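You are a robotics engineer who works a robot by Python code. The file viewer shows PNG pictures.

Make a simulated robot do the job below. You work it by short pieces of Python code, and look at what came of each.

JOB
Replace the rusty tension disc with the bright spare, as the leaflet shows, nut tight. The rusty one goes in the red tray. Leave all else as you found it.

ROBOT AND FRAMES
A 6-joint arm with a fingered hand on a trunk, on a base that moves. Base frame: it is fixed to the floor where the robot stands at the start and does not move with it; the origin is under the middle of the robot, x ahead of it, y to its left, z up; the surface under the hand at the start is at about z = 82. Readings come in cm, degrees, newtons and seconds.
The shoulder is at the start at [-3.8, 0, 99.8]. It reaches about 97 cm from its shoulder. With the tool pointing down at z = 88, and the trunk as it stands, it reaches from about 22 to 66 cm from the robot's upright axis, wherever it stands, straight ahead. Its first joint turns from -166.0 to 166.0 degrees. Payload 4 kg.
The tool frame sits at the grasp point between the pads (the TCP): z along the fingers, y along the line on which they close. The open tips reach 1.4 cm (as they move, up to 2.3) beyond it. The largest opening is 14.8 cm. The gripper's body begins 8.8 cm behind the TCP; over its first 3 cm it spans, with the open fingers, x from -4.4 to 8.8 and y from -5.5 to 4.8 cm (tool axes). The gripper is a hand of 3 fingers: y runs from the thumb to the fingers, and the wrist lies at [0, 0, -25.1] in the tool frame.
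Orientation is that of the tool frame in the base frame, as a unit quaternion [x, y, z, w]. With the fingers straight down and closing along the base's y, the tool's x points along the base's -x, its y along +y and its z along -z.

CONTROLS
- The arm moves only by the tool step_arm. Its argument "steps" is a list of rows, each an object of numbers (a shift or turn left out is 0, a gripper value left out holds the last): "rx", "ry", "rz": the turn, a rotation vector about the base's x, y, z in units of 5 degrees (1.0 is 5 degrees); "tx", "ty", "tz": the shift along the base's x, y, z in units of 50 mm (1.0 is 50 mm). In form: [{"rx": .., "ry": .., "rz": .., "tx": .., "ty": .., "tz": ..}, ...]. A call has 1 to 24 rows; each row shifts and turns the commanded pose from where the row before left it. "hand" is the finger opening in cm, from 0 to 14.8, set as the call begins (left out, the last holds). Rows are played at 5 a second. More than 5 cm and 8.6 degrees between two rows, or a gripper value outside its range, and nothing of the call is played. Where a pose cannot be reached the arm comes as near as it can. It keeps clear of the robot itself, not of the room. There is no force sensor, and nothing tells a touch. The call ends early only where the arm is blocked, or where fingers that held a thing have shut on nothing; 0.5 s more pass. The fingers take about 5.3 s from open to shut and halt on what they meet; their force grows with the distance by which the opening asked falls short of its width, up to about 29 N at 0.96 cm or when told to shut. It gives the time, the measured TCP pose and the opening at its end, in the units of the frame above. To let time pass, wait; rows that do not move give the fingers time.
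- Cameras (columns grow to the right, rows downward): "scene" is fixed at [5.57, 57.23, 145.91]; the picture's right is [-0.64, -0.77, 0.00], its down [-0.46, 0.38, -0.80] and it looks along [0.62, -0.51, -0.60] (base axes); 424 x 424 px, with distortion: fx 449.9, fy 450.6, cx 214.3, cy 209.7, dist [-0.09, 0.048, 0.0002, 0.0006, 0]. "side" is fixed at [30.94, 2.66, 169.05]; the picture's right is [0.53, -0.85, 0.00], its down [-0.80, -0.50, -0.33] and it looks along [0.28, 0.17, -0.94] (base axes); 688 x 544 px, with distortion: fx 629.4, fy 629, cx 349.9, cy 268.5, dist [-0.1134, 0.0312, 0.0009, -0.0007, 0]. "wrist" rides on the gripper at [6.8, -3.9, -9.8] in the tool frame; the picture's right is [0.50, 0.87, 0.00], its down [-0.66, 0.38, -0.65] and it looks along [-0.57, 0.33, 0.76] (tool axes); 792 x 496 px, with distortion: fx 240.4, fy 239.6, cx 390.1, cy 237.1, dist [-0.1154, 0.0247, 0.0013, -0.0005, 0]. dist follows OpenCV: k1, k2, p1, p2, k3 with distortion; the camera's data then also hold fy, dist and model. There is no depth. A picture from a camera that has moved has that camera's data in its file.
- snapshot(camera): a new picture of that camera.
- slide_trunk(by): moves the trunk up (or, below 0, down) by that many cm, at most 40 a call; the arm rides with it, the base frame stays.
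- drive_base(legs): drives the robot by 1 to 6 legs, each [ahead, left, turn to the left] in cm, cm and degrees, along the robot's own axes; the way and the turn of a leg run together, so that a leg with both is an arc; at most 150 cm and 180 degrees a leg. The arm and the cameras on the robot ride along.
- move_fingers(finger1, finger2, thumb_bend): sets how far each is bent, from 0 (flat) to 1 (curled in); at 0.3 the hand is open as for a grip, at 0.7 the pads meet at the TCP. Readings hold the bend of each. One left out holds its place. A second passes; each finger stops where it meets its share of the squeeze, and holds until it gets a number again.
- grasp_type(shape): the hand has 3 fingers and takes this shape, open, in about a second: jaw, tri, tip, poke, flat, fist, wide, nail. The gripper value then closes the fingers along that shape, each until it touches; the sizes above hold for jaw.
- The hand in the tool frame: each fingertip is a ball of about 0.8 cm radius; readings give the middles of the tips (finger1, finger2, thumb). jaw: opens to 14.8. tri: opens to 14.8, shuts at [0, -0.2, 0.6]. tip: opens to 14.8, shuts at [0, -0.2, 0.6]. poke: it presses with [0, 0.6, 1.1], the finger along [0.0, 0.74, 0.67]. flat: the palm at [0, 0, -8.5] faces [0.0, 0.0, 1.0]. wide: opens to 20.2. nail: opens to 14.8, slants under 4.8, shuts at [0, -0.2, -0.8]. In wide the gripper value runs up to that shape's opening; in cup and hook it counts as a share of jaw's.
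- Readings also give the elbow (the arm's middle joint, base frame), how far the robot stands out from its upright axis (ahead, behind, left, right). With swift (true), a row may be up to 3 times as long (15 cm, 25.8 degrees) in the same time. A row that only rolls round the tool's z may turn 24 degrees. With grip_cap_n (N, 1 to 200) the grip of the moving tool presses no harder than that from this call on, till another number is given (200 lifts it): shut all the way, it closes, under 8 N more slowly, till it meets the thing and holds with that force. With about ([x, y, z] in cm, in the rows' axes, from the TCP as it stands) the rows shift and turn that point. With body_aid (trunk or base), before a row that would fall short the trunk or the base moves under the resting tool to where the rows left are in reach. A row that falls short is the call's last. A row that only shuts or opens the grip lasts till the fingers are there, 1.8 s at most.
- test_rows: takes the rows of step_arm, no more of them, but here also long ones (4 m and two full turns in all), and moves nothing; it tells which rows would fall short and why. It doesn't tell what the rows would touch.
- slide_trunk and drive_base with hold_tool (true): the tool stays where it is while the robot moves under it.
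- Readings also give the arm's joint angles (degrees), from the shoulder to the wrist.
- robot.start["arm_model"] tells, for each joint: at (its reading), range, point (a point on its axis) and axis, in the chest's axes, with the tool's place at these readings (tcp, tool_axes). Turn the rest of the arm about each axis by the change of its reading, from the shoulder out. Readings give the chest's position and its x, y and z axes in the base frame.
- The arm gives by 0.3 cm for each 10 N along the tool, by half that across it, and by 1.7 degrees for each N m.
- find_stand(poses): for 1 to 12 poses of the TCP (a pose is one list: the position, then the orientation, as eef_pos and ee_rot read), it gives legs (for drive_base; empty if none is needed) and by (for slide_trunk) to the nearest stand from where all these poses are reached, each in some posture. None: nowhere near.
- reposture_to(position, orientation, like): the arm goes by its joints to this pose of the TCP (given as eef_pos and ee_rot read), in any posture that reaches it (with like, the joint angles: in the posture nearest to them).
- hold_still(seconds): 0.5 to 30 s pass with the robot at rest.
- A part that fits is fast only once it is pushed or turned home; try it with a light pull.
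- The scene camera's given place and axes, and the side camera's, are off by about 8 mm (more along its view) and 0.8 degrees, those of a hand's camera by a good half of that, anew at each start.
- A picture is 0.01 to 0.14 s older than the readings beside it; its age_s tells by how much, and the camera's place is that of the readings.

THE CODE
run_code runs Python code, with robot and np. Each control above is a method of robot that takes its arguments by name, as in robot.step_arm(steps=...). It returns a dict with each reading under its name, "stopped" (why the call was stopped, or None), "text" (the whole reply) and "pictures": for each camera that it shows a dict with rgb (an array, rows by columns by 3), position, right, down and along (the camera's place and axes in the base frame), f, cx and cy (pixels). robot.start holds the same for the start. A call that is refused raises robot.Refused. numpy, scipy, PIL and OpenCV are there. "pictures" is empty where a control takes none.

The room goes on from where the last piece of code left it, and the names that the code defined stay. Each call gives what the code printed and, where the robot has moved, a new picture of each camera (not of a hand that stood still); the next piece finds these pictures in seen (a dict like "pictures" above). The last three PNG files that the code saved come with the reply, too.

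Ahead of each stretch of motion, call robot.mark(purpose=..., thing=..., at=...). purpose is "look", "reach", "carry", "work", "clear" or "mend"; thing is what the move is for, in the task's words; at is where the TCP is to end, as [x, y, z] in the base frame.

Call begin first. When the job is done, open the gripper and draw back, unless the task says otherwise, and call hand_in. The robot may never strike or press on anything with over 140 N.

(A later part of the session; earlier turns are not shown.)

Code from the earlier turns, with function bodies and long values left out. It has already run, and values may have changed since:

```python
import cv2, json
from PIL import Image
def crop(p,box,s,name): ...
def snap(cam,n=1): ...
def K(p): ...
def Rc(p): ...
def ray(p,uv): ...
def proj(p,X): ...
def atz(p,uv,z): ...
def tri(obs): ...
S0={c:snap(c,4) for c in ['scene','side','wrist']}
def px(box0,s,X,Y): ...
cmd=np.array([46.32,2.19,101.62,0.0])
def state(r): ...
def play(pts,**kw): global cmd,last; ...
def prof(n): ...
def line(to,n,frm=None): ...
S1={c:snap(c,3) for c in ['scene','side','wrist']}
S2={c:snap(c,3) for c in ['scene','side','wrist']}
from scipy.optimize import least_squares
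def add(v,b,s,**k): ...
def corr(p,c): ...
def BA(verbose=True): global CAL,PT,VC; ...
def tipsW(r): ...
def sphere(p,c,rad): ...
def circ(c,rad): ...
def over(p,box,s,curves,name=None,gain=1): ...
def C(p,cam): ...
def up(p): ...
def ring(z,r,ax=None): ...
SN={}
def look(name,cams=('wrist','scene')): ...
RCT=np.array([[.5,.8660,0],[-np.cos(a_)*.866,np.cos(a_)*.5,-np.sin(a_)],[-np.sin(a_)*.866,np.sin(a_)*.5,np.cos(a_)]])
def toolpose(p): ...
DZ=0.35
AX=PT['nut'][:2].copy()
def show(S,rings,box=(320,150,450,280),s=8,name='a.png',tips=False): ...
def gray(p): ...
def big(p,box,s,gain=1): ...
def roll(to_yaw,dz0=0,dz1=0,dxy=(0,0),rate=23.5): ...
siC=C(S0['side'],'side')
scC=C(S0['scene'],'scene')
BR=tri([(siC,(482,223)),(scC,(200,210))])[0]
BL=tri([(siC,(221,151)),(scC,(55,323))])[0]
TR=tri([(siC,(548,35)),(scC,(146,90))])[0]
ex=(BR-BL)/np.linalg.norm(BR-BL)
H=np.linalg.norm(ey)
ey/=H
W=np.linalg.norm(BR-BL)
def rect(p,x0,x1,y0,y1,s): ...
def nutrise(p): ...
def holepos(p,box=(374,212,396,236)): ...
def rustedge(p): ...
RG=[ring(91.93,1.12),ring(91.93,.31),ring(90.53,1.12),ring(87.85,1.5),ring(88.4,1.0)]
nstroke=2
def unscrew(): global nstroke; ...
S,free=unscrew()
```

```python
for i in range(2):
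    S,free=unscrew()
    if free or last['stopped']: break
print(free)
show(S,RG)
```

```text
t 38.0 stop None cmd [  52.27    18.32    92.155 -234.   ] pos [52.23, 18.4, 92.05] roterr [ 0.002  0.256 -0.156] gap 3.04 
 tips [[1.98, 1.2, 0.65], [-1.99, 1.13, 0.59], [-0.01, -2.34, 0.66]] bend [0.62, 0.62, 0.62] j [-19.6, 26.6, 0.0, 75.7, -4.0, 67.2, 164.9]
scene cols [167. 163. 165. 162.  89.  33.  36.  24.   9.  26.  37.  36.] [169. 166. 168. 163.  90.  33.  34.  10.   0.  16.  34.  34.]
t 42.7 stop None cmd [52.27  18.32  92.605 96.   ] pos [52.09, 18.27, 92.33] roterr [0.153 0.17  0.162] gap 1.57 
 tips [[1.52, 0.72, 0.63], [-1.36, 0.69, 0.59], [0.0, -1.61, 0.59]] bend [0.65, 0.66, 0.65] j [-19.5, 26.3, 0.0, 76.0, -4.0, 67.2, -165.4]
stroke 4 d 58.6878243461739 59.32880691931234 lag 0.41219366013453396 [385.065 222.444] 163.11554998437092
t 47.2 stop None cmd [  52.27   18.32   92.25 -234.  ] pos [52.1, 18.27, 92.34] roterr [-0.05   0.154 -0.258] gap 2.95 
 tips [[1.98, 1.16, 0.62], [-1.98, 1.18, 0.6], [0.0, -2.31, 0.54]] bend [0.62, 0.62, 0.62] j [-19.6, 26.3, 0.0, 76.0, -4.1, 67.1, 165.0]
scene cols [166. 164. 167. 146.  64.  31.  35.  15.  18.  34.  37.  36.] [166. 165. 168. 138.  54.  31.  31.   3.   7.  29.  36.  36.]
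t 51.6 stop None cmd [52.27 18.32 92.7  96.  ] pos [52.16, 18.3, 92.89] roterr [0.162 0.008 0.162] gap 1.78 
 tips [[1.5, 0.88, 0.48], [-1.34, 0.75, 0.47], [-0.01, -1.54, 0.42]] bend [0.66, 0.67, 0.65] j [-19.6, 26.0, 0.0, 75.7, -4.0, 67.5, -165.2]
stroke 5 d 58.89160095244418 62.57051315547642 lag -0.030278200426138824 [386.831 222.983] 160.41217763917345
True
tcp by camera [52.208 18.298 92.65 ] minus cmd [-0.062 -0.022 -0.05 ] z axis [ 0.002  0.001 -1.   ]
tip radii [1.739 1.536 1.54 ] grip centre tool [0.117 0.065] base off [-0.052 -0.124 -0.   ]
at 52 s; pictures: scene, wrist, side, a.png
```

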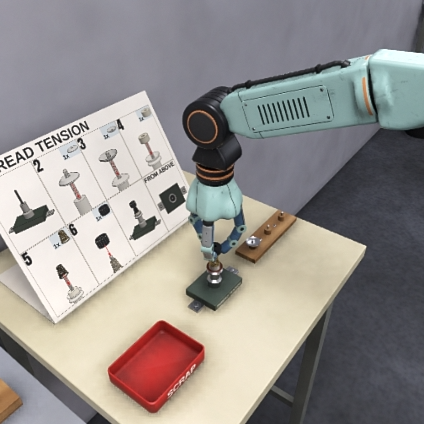

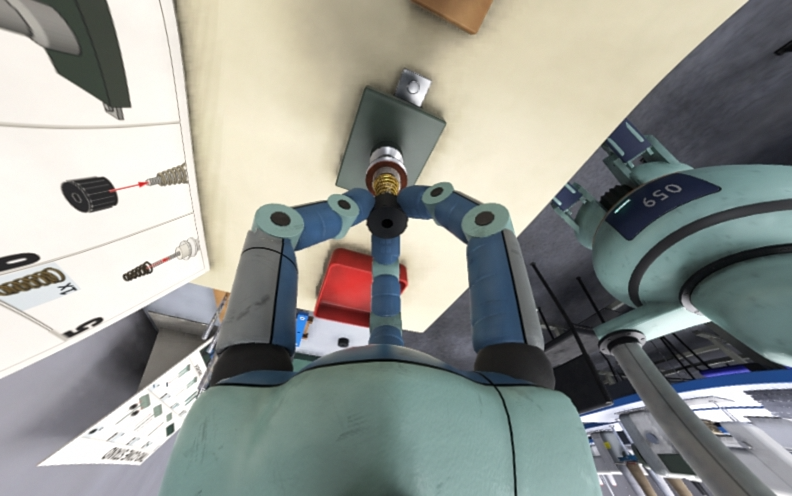

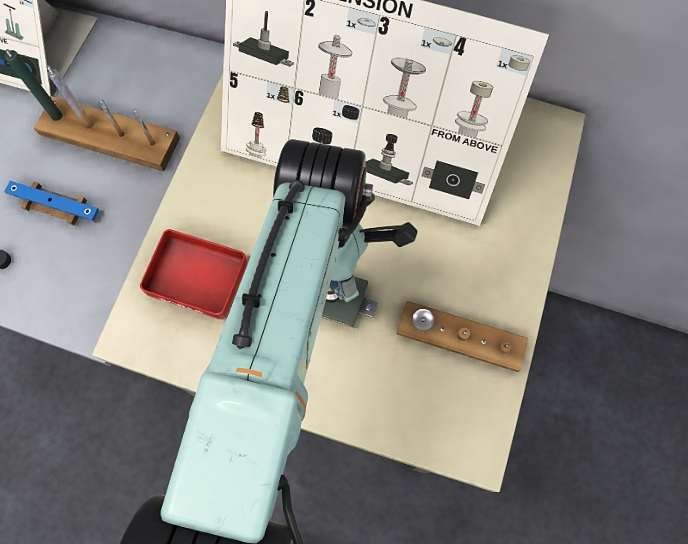

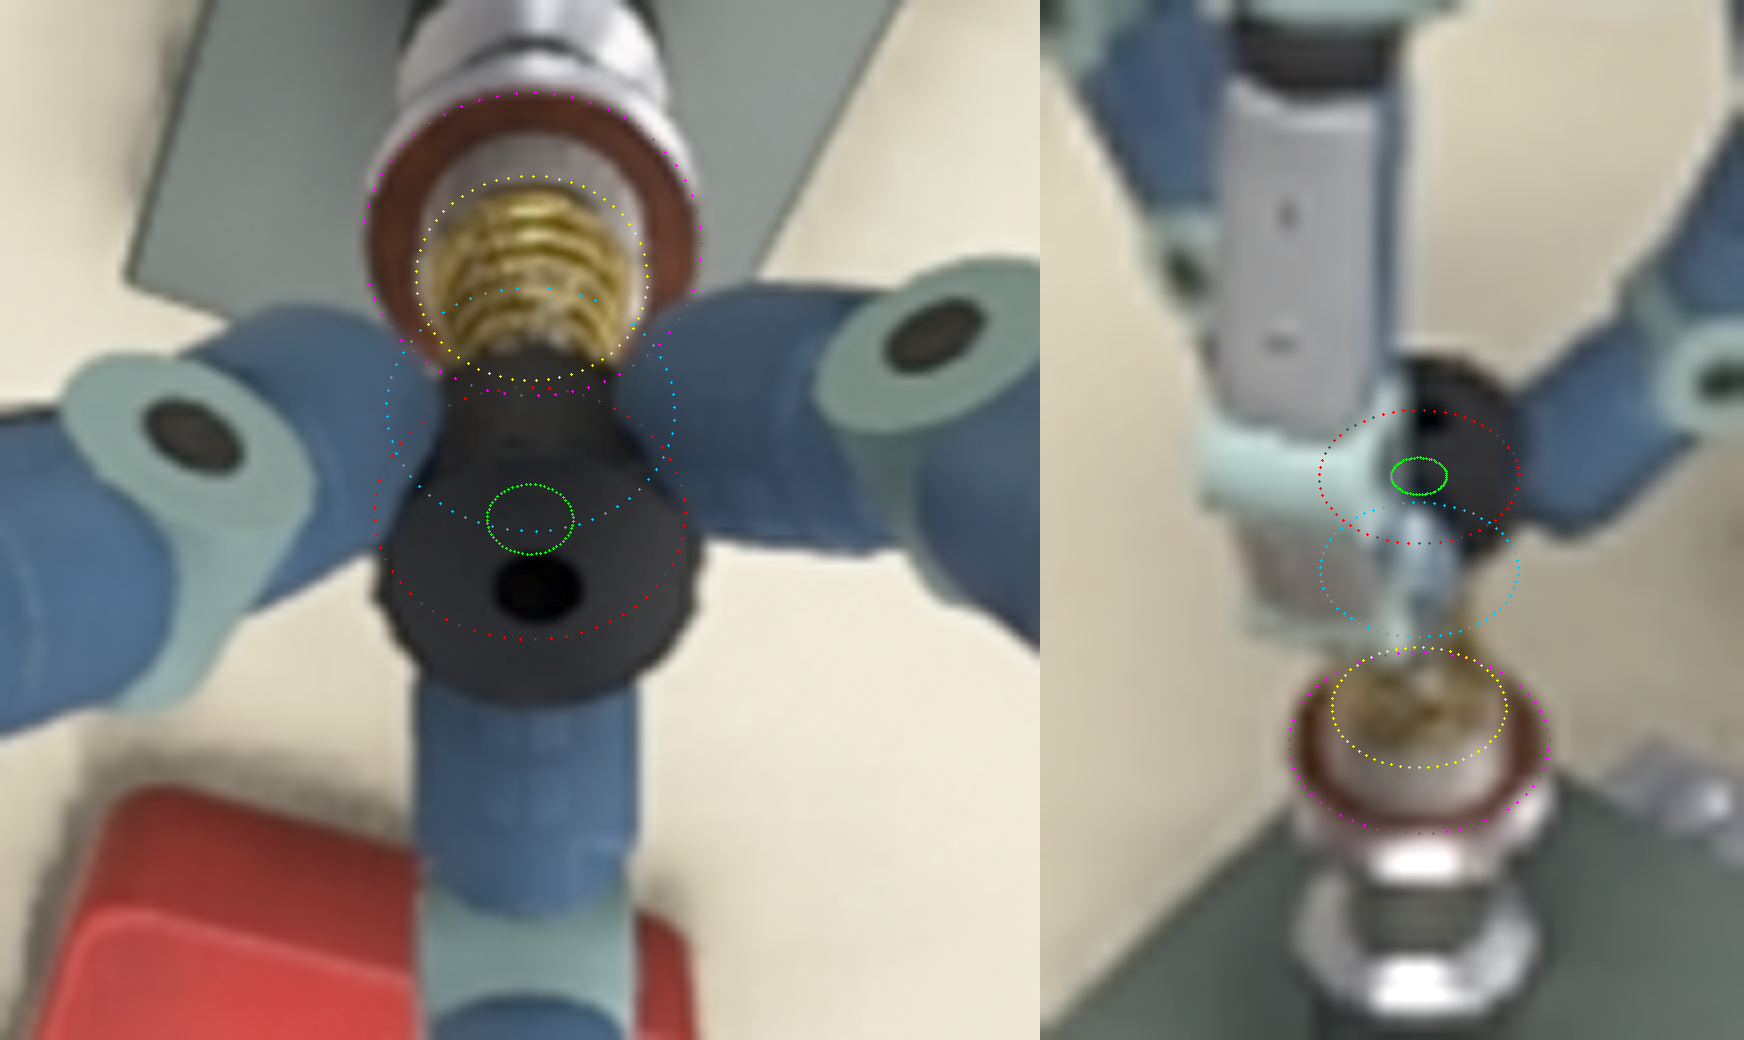

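```python
def zunder(p,uv,X):
    zs=np.arange(80.5,83.5,.01); q=proj(p,np.c_[np.full_like(zs,X[0]),np.full_like(zs,X[1]),zs]); e=np.linalg.norm(q-uv,axis=1); return round(zs[e.argmin()],2),round(e.min(),2)
print(zunder(up(VC['w3']),px((470,0),8,78,355),PT['bFL']),zunder(up(VC['w3']),px((470,0),8,278,815),PT['bNL']))
print(zunder(up(VC['w1']),px((360,150),8,270,80),PT['bNL']),zunder(up(VC['w1']),px((360,150),8,586,114),PT['bFL']))
print(zunder(up(VC['w0']),px((255,140),9,1277,380),PT['bNL']),zunder(up(VC['w0']),px((255,140),9,108,90),PT['bNR']))
print(zunder(up(VC['sc']),px((230,200),13,323,830),PT['bNL']),zunder(up(VC['sc']),px((170,190),7,318,848),PT['pNL']))
print(tri([(siC,(499.5,491.5)),(scC,(366,245)),(up(VC['w1']),(280.5,259.5)),(up(VC['w2']),(770,-5))][:3]))
print(tri([(siC,(93.5,355.5)),(up(VC['w3']),(323,332.5)),(up(VC['w2']),(328,314))]))
crop(SN['n2']['wrist'],(320,55,440,200),8,'a.png')
crop(SN['u4b']['wrist'],(325,55,460,200),8,'b.png')
```

```text
(np.float64(81.91), np.float64(0.7)) (np.float64(81.61), np.float64(0.11))
(np.float64(81.84), np.float64(0.54)) (np.float64(81.71), np.float64(0.32))
(np.float64(82.02), np.float64(0.36)) (np.float64(81.95), np.float64(0.2))
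(np.float64(81.88), np.float64(0.03)) (np.float64(81.88), np.float64(0.3))
(array([ 40.933, -15.208,  81.909]), [0.08548670166271748, 0.044137507098110054, 0.08205695413987825])
(array([26.849, 42.253, 81.684]), [0.008319798795921388, 0.11813677003809313, 0.1148738359720062])
at 52 s; pictures: a.png, b.png
```

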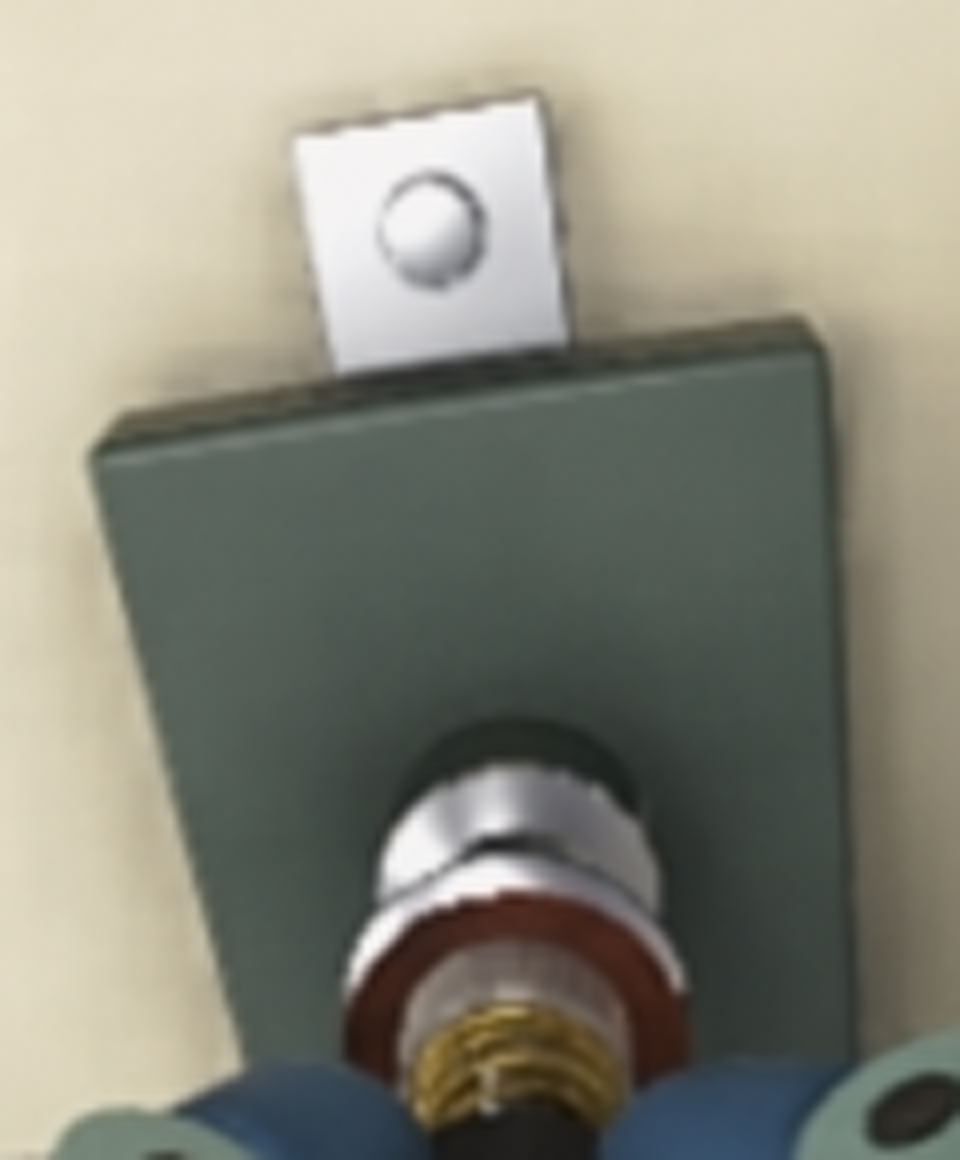

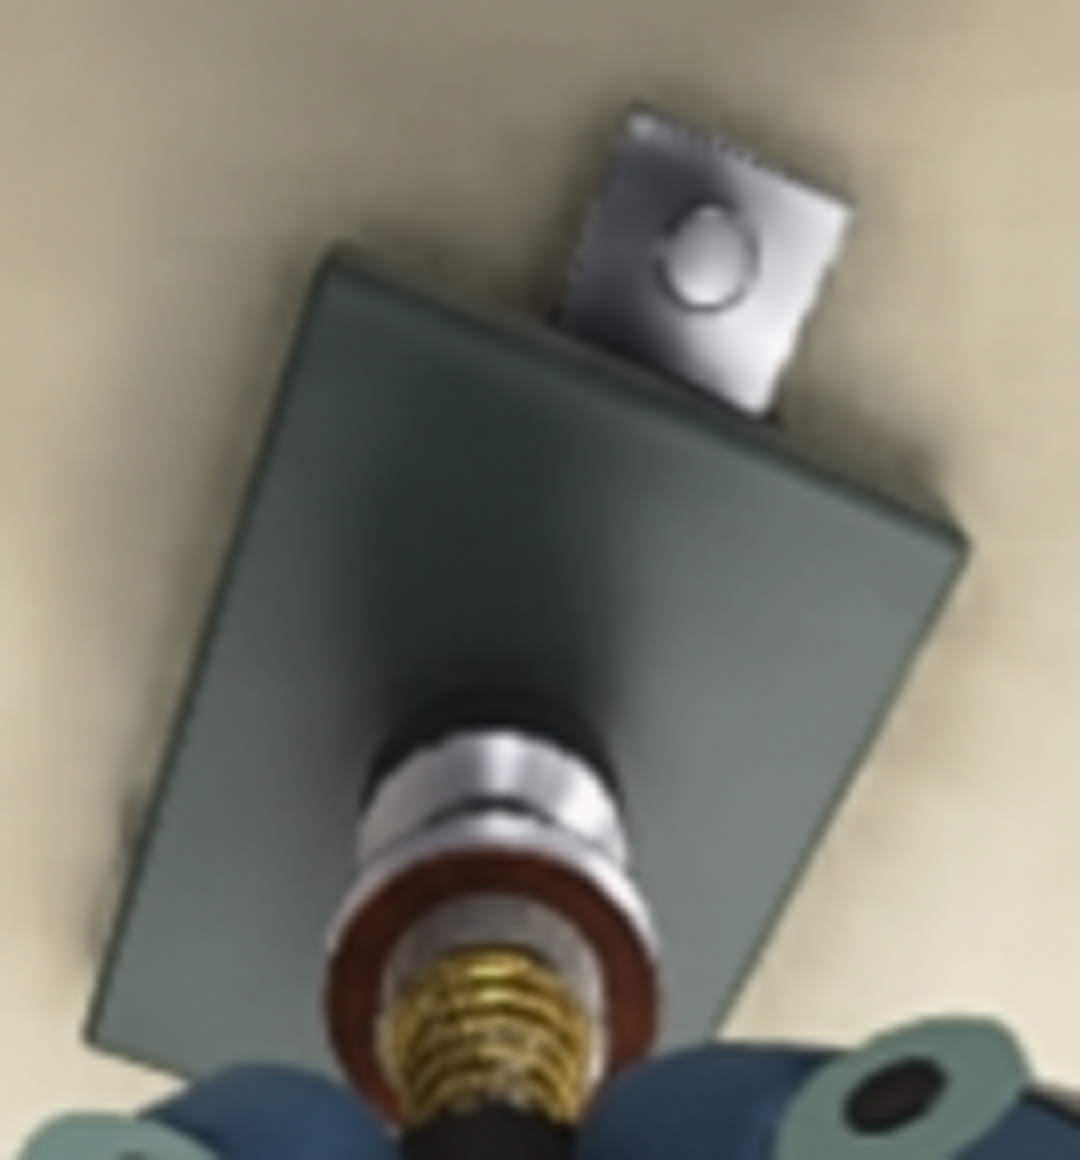

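```python
def path(wps,vmax=3.0,v0=.35,v1=.25,acc=.55,rad=2.0):
    P_=np.vstack([cmd,np.array(wps,float)]); Wt=np.array([1,1,1,vmax/8.0])
    pts=[P_[0]]
    for i in range(1,len(P_)-1):
        a,b,c=P_[i-1],P_[i],P_[i+1]; la=np.linalg.norm((b-a)[:3]); lc=np.linalg.norm((c-b)[:3])
        p0=b+(a-b)*min(rad/la,.5); p1=b+(c-b)*min(rad*1.5/lc,.5) if i<len(P_)-2 else b+(c-b)*min(rad/lc,.5)
        for t in np.linspace(0,1,15): pts.append((1-t)**2*p0+2*t*(1-t)*b+t*t*p1)
    pts.append(P_[-1]); pts=np.array(pts)
    s=np.r_[0,np.cumsum(np.linalg.norm(np.diff(pts,axis=0)*Wt,axis=1))]; L=s[-1]
    ss=np.linspace(0,L,600); v=np.minimum(vmax,np.minimum(np.sqrt(v0**2+2*acc*ss),np.sqrt(v1**2+2*acc*.7*(L-ss))))
    t=np.r_[0,np.cumsum(np.diff(ss)/v[1:])]; n=int(np.ceil(t[-1]))
    sk=np.interp(np.arange(1,n+1)*t[-1]/n,t,ss)
    return np.array([np.interp(sk,s,pts[:,k]) for k in range(4)]).T
NUTP=np.array([43.5,16.0,83.33,45])
pp=path([[52.27,18.32,95.2,96],[43.5,16,93.0,52],NUTP])
print(pp)
robot.mark(purpose='carry',thing='nut',at=NUTP[:3].tolist())
r=play(pp)
S=look('np')
show(S,[ring(81.85,1.1,NUTP-[.05,.12,0,0]),ring(83.2,1.1,NUTP-[.05,.12,0,0])]); print(holepos(S['wrist']))
```

```text
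[[52.27  18.32  93.328 96.   ]
 [52.153 18.289 94.374 95.411]
 [51.413 18.093 94.731 91.703]
 [50.411 17.828 94.688 86.675]
 [49.178 17.502 94.424 80.487]
 [47.843 17.149 94.089 73.79 ]
 [46.508 16.796 93.755 67.093]
 [45.175 16.443 93.412 60.397]
 [43.97  16.124 92.617 53.993]
 [43.5   16.    90.685 50.325]
 [43.5   16.    88.6   48.815]
 [43.5   16.    86.859 47.555]
 [43.5   16.    85.461 46.543]
 [43.5   16.    84.408 45.78 ]
 [43.5   16.    83.698 45.266]
 [43.5   16.    83.33  45.   ]]
t 55.2 stop None cmd [43.5  16.   83.33 45.  ] pos [43.44, 15.85, 83.4] roterr [ 0.124  0.299 -0.078] gap 1.78 
 tips [[1.5, 0.88, 0.48], [-1.34, 0.82, 0.53], [-0.01, -1.54, 0.42]] bend [0.66, 0.67, 0.65] j [-19.5, 20.3, 0.0, 103.2, -5.1, 46.1, -112.3]
tcp by camera [43.56  15.674 83.392] minus cmd [ 0.06  -0.326  0.062] z axis [-0.004  0.    -1.   ]
tip radii [1.739 1.571 1.54 ] grip centre tool [0.097 0.077] base off [-0.123 -0.014  0.   ]
[386.99  222.915]
at 55 s; pictures: scene, wrist, side, a.png
```

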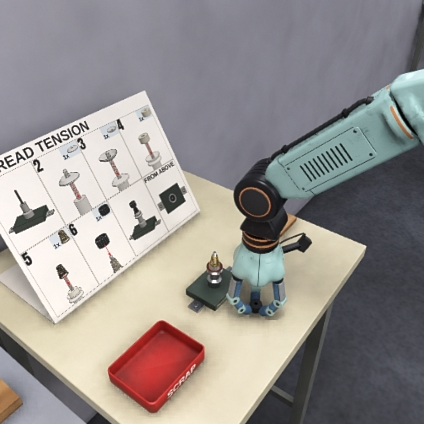

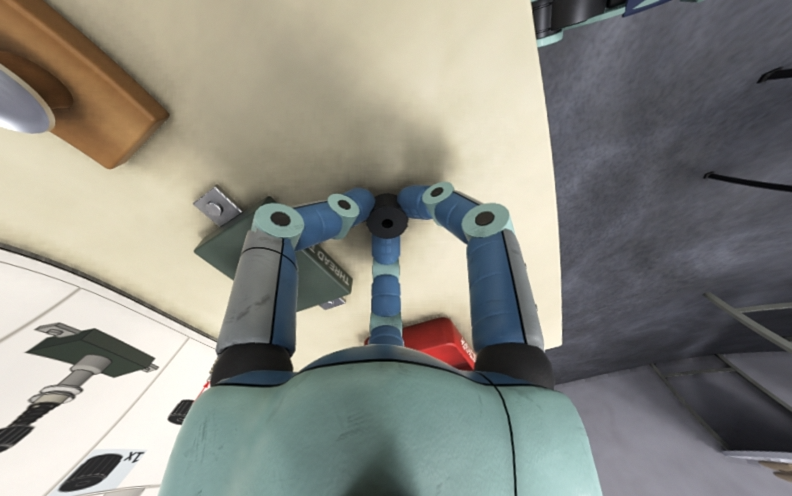

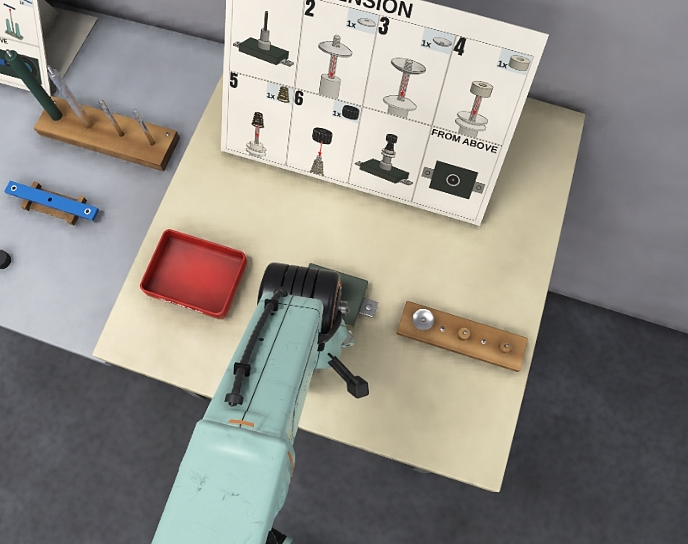

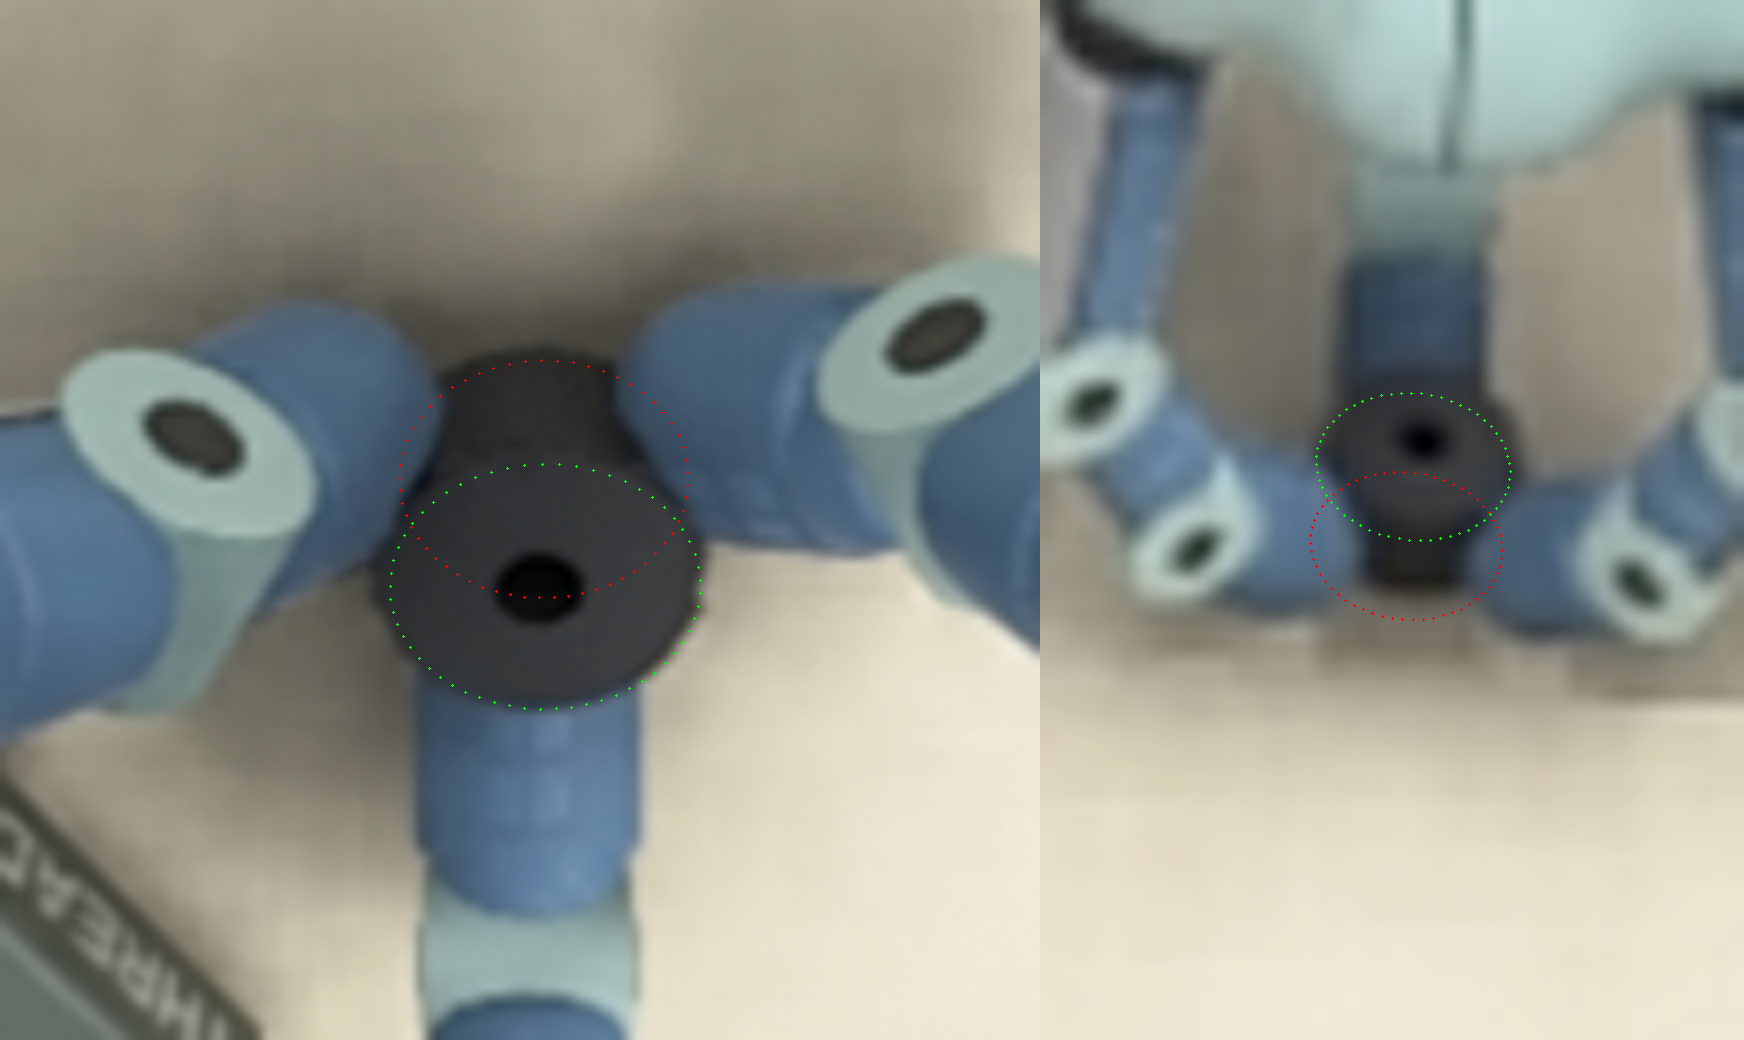

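```python
r=play([[43.5,16,83.13,45]])
S=look('np1'); print(holepos(S['wrist']),toolpose(S['wrist'])[0])
robot.mark(purpose='clear',thing='nut',at=[43.5,16,83.13])
r=play([cmd.copy()],hand=3.0)
S=look('np2'); print(holepos(S['wrist']),toolpose(S['wrist'])[0])
show(S,[],name='b.png')
robot.mark(purpose='reach',thing='spring',at=[52.27,18.32,90.2])
r=play(path([[43.5,16,95.0,45],[52.27,18.32,96,45],[52.27,18.32,92.5,45]],v1=.5))
S=look('s0')
show(S,[ring(91.3,.26),ring(90.55,.53),ring(88.5,.9),ring(87.85,1.5),ring(88.5,.95)],box=(335,140,435,240),s=10)
```

```text
t 55.6 stop None cmd [43.5  16.   83.13 45.  ] pos [43.42, 15.87, 83.39] roterr [-0.044  0.106  0.028] gap 1.79 
 tips [[1.5, 0.88, 0.48], [-1.3, 0.67, 0.46], [-0.01, -1.54, 0.42]] bend [0.66, 0.67, 0.65] j [-19.6, 20.3, 0.0, 103.3, -5.2, 46.0, -112.2]
[386.994 223.042] [43.533 15.692 83.384]
t 56.9 stop None cmd [43.5  16.   83.13 45.  ] pos [43.4, 15.9, 83.39] roterr [-0.044  0.106  0.028] gap 3.34 
 tips [[2.05, 1.12, 0.51], [-2.12, 1.22, 0.52], [-0.02, -2.27, 0.5]] bend [0.62, 0.62, 0.61] j [-19.6, 20.2, 0.0, 103.3, -5.2, 45.9, -112.2]
[386.054 218.683] [43.286 15.805 83.495]
tcp by camera [43.286 15.805 83.495] minus cmd [-0.214 -0.195  0.365] z axis [-0.001 -0.    -1.   ]
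tip radii [2.336 2.446 2.27 ] grip centre tool [-0.063  0.081] base off [-0.012  0.102 -0.   ]
t 57.7 stop stopped in row 2: the held thing left the tool; the commanded pose is now the measured one cmd [52.27 18.32 92.5  45.  ] pos [43.34, 15.91, 84.67] roterr [-0.044  0.106  0.028] gap 2.96 
 tips [[2.16, 1.23, 0.71], [-2.09, 1.19, 0.58], [-0.03, -2.37, 0.75]] bend [0.61, 0.61, 0.62] j [-19.7, 18.8, 0.0, 103.1, -5.1, 47.6, -112.3]
tcp by camera [43.253 15.85  84.642] minus cmd [-9.017 -2.47  -7.858] z axis [-0.002 -0.    -1.   ]
tip radii [2.486 2.405 2.37 ] grip centre tool [0.047 0.05 ] base off [-0.068  0.002  0.   ]
at 58 s; pictures: scene, wrist, side, b.png, a.png
```

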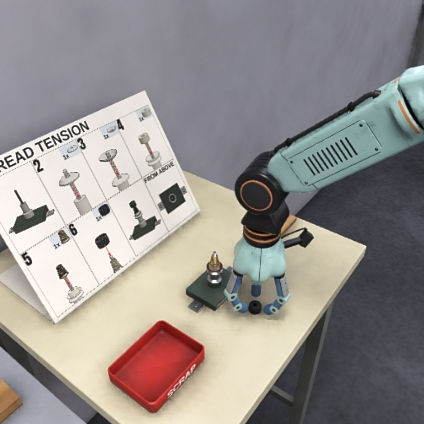

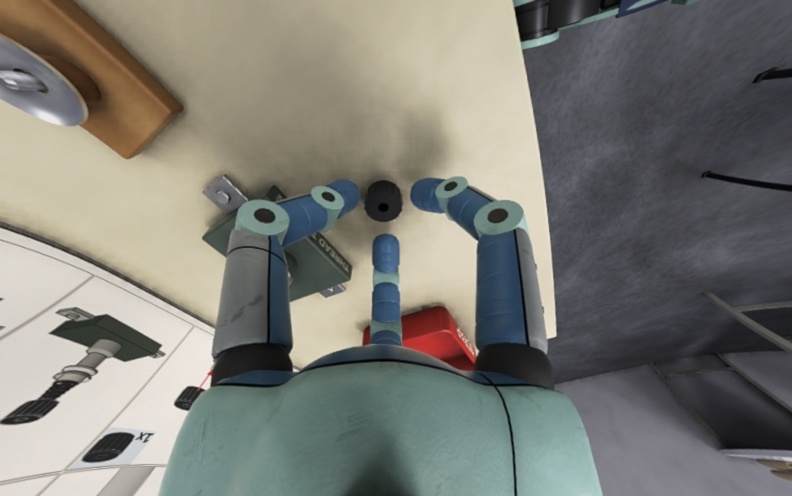

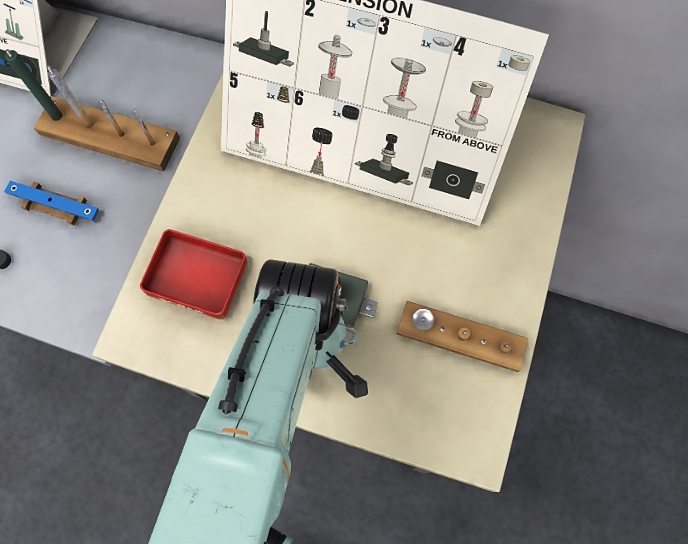

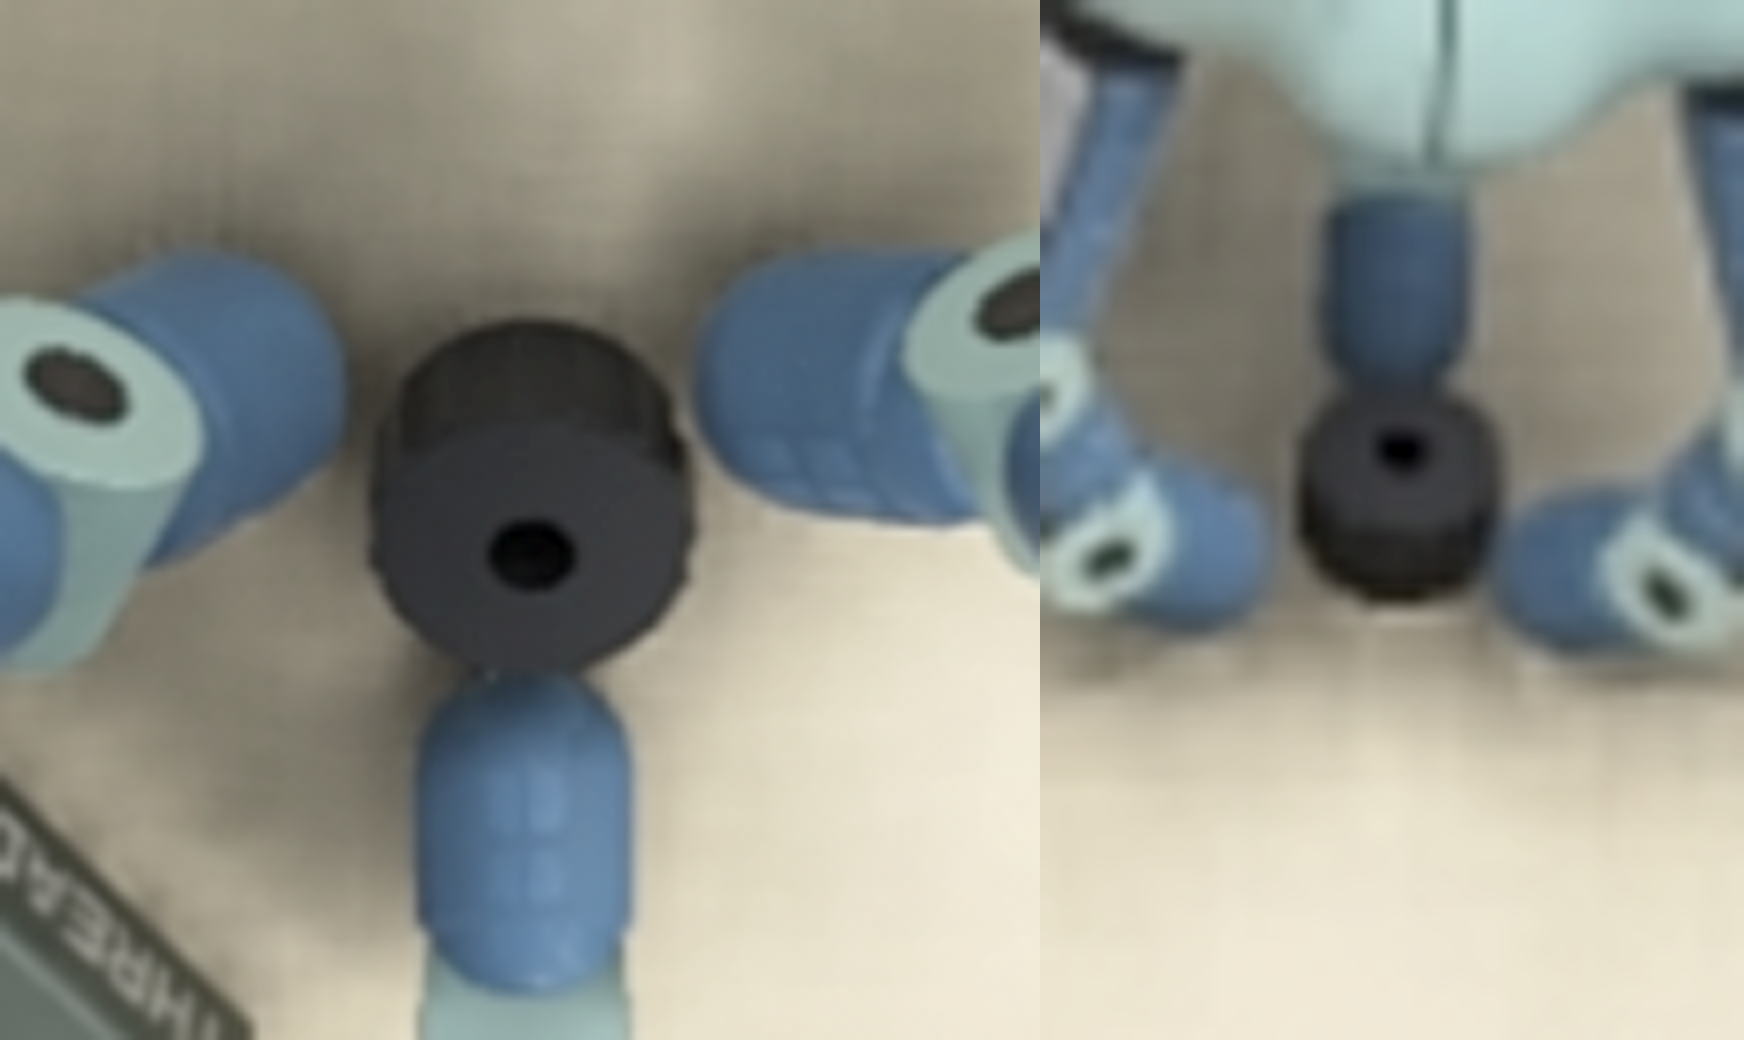

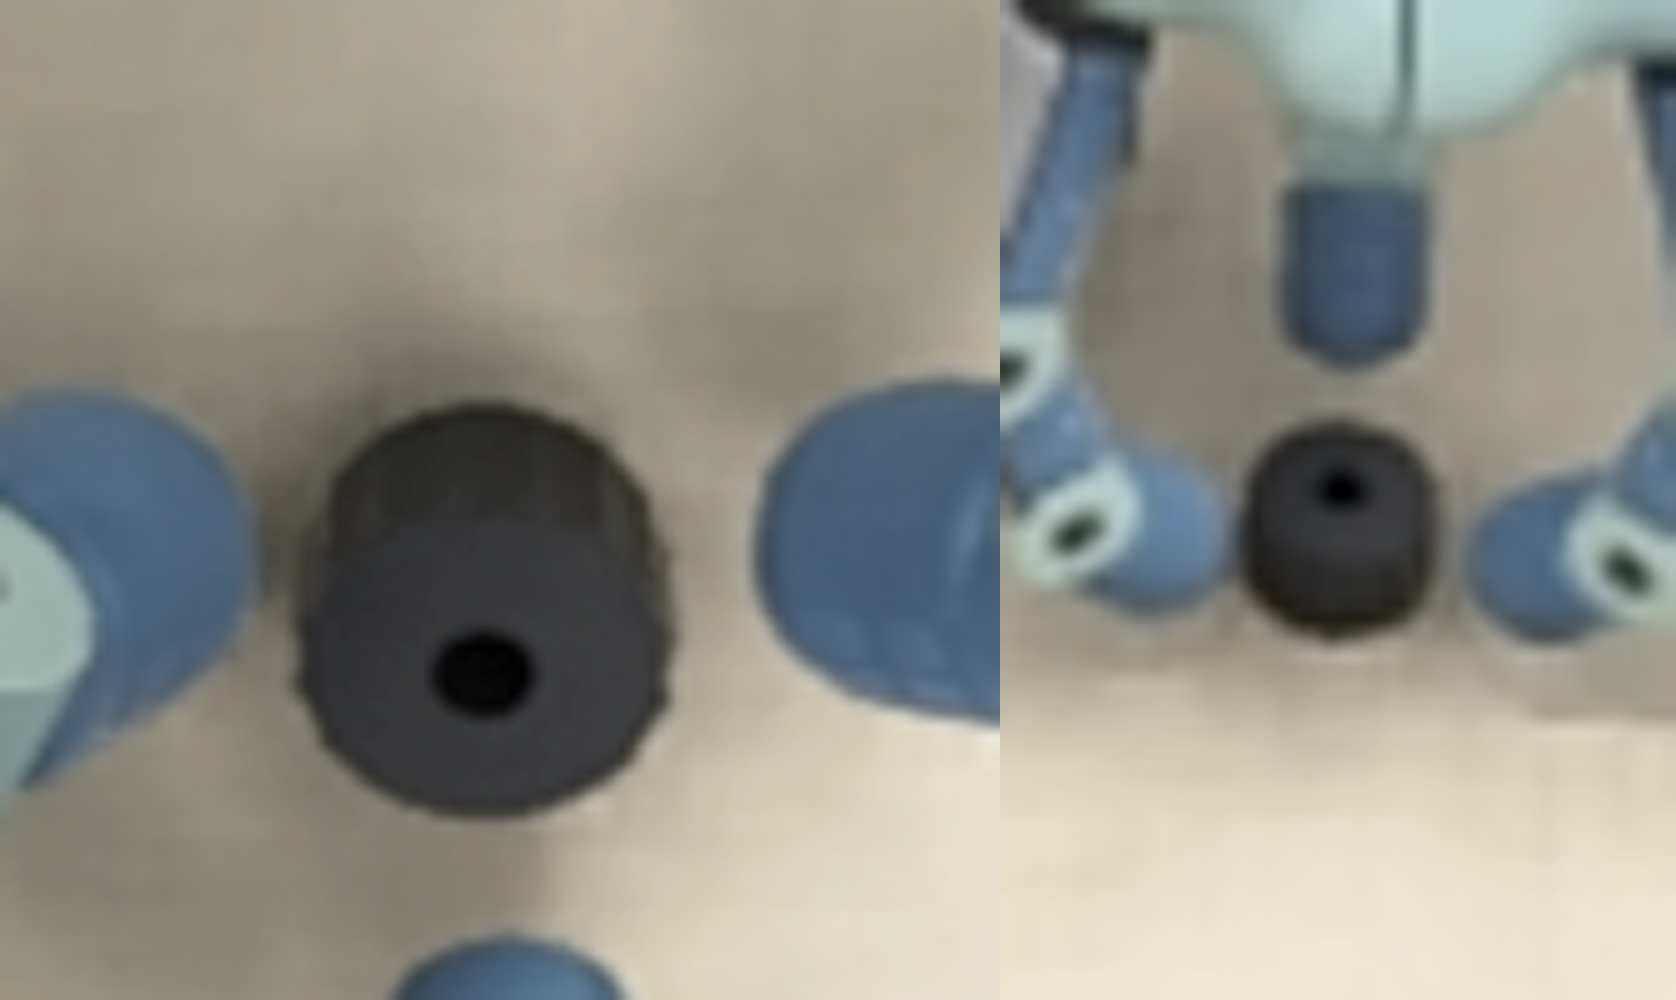

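```python
from scipy.ndimage import map_coordinates
# model: theta, plate cx,cy,hx,hy,ztop, zbot, board cx,cy,hx,hy,ztop,zbot, dtheta board, table front,right,left,z, dtheta table
th=np.arctan2(*(PT['bFL']-PT['bFR'])[[1,0]])-np.pi/2
bc=np.mean([PT[n] for n in ['bNL','bNR','bFL','bFR']],0)
e1=np.array([np.cos(th),np.sin(th)]); e2=np.array([-e1[1],e1[0]])
M0=np.array([th,AX[0],AX[1],3.45,4.43,83.2,81.9, bc[0],bc[1],2.43,8.88,82.9,81.9,0, np.array([40.93,-15.2])@e1,np.array([40.93,-15.2])@e2,np.array([26.85,42.25])@e2,81.85,0])
def segs(M,cam):
    out=[]
    for kind,(t,cx,cy,hx,hy,zt,zb) in (('p',(M[0],*M[1:7])),('b',(M[0]+M[13],*M[7:13]))):
        a=np.array([np.cos(t),np.sin(t)]); b=np.array([-a[1],a[0]]); c=np.array([cx,cy])
        for n,h,d,l in ((a,hx,b,hy),(-a,hx,b,hy),(b,hy,a,hx),(-b,hy,a,hx)):
            z=zb if (cam[:2]-c)@n>h else zt
            s=np.linspace(-.92,.92,24 if l>3 else 12)*l
            out.append((kind,np.c_[c+n*h+np.outer(s,d),np.full(len(s),z)],np.r_[n,0]))
    t=M[0]+M[18]; a=np.array([np.cos(t),np.sin(t)]); b=np.array([-a[1],a[0]])
    s=np.linspace(.02,.98,50)
    out.append(('t',np.c_[a*M[14]+np.outer(M[15]+s*(M[16]-M[15]),b),np.full(50,M[17])],np.r_[a,0]))
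    s=np.linspace(1,33,25)
    out.append(('t',np.c_[b*M[15]+np.outer(M[14]+s,a),np.full(25,M[17])],np.r_[b,0]))
    out.append(('t',np.c_[b*M[16]+np.outer(M[14]+s,a),np.full(25,M[17])],np.r_[-b,0]))
    return np.concatenate([[o[0]]*len(o[1]) for o in out]),np.vstack([o[1] for o in out]),np.vstack([np.tile(o[2],(len(o[1]),1)) for o in out])
def fproj(p,X):
    Xc=(X-p['position'])@Rc(p).T; x=Xc[:,0]/Xc[:,2]; y=Xc[:,1]/Xc[:,2]; k1,k2,p1,p2,_=p['dist']; r2=x*x+y*y; g=1+k1*r2+k2*r2*r2
    return np.c_[p['f']*(x*g+2*p1*x*y+p2*(r2+2*x*x))+p['cx'],p['fy']*(y*g+p1*(r2+2*y*y)+2*p2*x*y)+p['cy']]
def edges(p,M,R=4):
    kind,X,N=segs(M,p['position']); uv=fproj(p,X); T=np.cross(N,[0,0,1]); tg=fproj(p,X+.05*T)-uv; tg/=np.linalg.norm(tg,axis=1)[:,None]
    n=np.c_[-tg[:,1],tg[:,0]]; n*=np.sign(((fproj(p,X+.05*N)-uv)*n).sum(1))[:,None]
    Hh,Ww=p['rgb'].shape[:2]; im=p['rgb'].astype(float); ts=np.arange(-R-4,R+4.01,.25); res=[]
    ok=((X-p['position'])@p['along']>2)&(uv[:,0]>10)&(uv[:,0]<Ww-10)&(uv[:,1]>9)&(uv[:,1]<Hh-10)
    for i in np.where(ok)[0]:
        pr=0
        for o in (-1.5,-.5,.5,1.5):
            q=uv[i]+np.outer(ts,n[i])+o*tg[i]; pr=pr+np.array([map_coordinates(im[...,c],[q[:,1],q[:,0]],order=1) for c in range(3)]).T/4
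        g=pr[:,1]; d=np.zeros_like(g); d[3:-3]=g[6:]-g[:-6]; d[:16]=0; d[-16:]=0; j=d.argmax()
        if d[j]<14 or j<=16 or j>=len(d)-17: continue
        ci,co=pr[j-11],pr[j+11]
        if not(co[0]>co[2]*1.1 and .98<co[0]/co[1]<1.17): continue
        if kind[i]=='p' and not(ci[1]>=ci[0]-2 and ci[1]>=ci[2]-1 and ci[1]<150 and ci[1]-ci[0]<16): continue
        if kind[i]=='b' and not ci[0]>1.22*ci[1]: continue
        if kind[i]=='t' and not(ci[2]>=ci[0] and ci[2]<1.3*ci[0] and ci[2]>ci[1]+2): continue
        w=np.clip(d[j-4:j+5]-.5*d[j],0,None); t=(w*ts[j-4:j+5]).sum()/w.sum()
        res.append((i,*(uv[i]+t*n[i]),*n[i]))
    return np.array(res).reshape(-1,5)
def eres(p,M,E):
    X=segs(M,p['position'])[1][E[:,0].astype(int)]; return ((fproj(p,X)-E[:,1:3])*E[:,3:5]).sum(1)
WV=[S0['wrist'],S1['wrist'],S2['wrist']]+[SN[k]['wrist'] for k in ['n0','n2','n3','n4','n5','u2a','u2b','u3a','u3b','u4a','u4b','np','np2','s0']]
cw0=CAL['wrist'].copy(); cw0[:3]+=RCT@[0,0,-DZ]
x=np.r_[M0,cw0,np.zeros(6*len(WV))]; nM=len(M0)
PS=np.array([.07,.07,.07,.12,.12,.12])
MS=np.array([.02,.3,.3,.2,.2,.15,.15,.3,.3,.2,.2,.15,.15,.01,1,1,1,.3,.02])
for it in range(3):
    Es=[edges(corr(p,x[nM:nM+6]+x[nM+6+6*i:nM+12+6*i]),x[:nM],R=5 if it==0 else 2.5) for i,p in enumerate(WV)]
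    def f(x):
        r_=[eres(corr(p,x[nM:nM+6]+x[nM+6+6*i:nM+12+6*i]),x[:nM],Es[i])/.4 for i,p in enumerate(WV)]
        dc=x[nM:nM+6]-cw0
        return np.concatenate(r_+[(x[:nM]-M0)/MS,dc/.2,[(RCT.T@dc[:3])[2]/.002],(x[nM+6:].reshape(-1,6)/PS).ravel()])
    s=least_squares(f,x,loss='cauchy',f_scale=1.5,x_scale=np.r_[MS,[.2]*6,np.tile(PS,len(WV))],max_nfev=15); x=s.x
    print(it,[len(E) for E in Es],np.median(np.abs(s.fun))*.4)
MM=x[:nM]; CW=x[nM:nM+6]; print(M0,MM,cw0,CW,sep='\n'); print(x[nM+6:].reshape(-1,6))
```

```text
0 [203, 152, 126, 106, 110, 77, 98, 77, 103, 78, 103, 82, 109, 84, 79, 83, 82] 0.10293629685555815
1 [203, 149, 134, 106, 111, 75, 98, 78, 110, 79, 104, 80, 111, 84, 81, 84, 83] 0.09664862012974859
2 [203, 149, 135, 107, 111, 75, 102, 78, 115, 79, 107, 79, 114, 84, 81, 84, 84] 0.11491591015763897
[  0.239  52.223  18.198   3.45    4.43   83.2    81.9    56.809  -0.643
   2.43    8.88   82.9    81.9     0.     36.16  -24.469  34.681  81.85
   0.   ]
[  0.246  52.159  18.184   3.432   4.437  83.305  81.894  56.943  -0.627
   2.488   8.949  82.84   81.845   0.     36.143 -24.929  34.99   81.572
   0.   ]
[ 0.097  0.237 -0.857  0.262 -0.831 -0.027]
[ 0.105  0.252 -0.844  0.273 -0.818  0.084]
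[[ 0.032 -0.012 -0.02  -0.053 -0.058 -0.007]
 [-0.076  0.016  0.09   0.039 -0.53   0.583]
 [-0.038 -0.123 -0.086 -0.061 -0.23   0.374]
 [ 0.001 -0.014 -0.071  0.047  0.093  0.044]
 [ 0.021  0.008 -0.014  0.016  0.059 -0.086]
 [ 0.113 -0.107  0.118 -0.08  -0.204  0.011]
 [-0.177 -0.018 -0.025 -0.007 -0.621  0.848]
 [ 0.077 -0.006  0.112 -0.09   0.158 -0.334]
 [-0.045  0.049 -0.035  0.038  0.06  -0.088]
 [ 0.064 -0.103  0.096 -0.012 -0.125  0.009]
 [-0.031  0.106 -0.146  0.016  0.012  0.041]
 [ 0.003  0.105  0.051 -0.073  0.024 -0.074]
 [ 0.007  0.006 -0.11   0.08   0.054  0.064]
 [ 0.097 -0.013  0.163 -0.08   0.179 -0.515]
 [ 0.039  0.068 -0.012  0.055 -0.061  0.032]
 [-0.168 -0.012  0.065  0.053  0.03  -0.021]
 [-0.112  0.021 -0.09   0.113  0.001  0.057]]
at 58 s; pictures: none, as the robot has not moved
```

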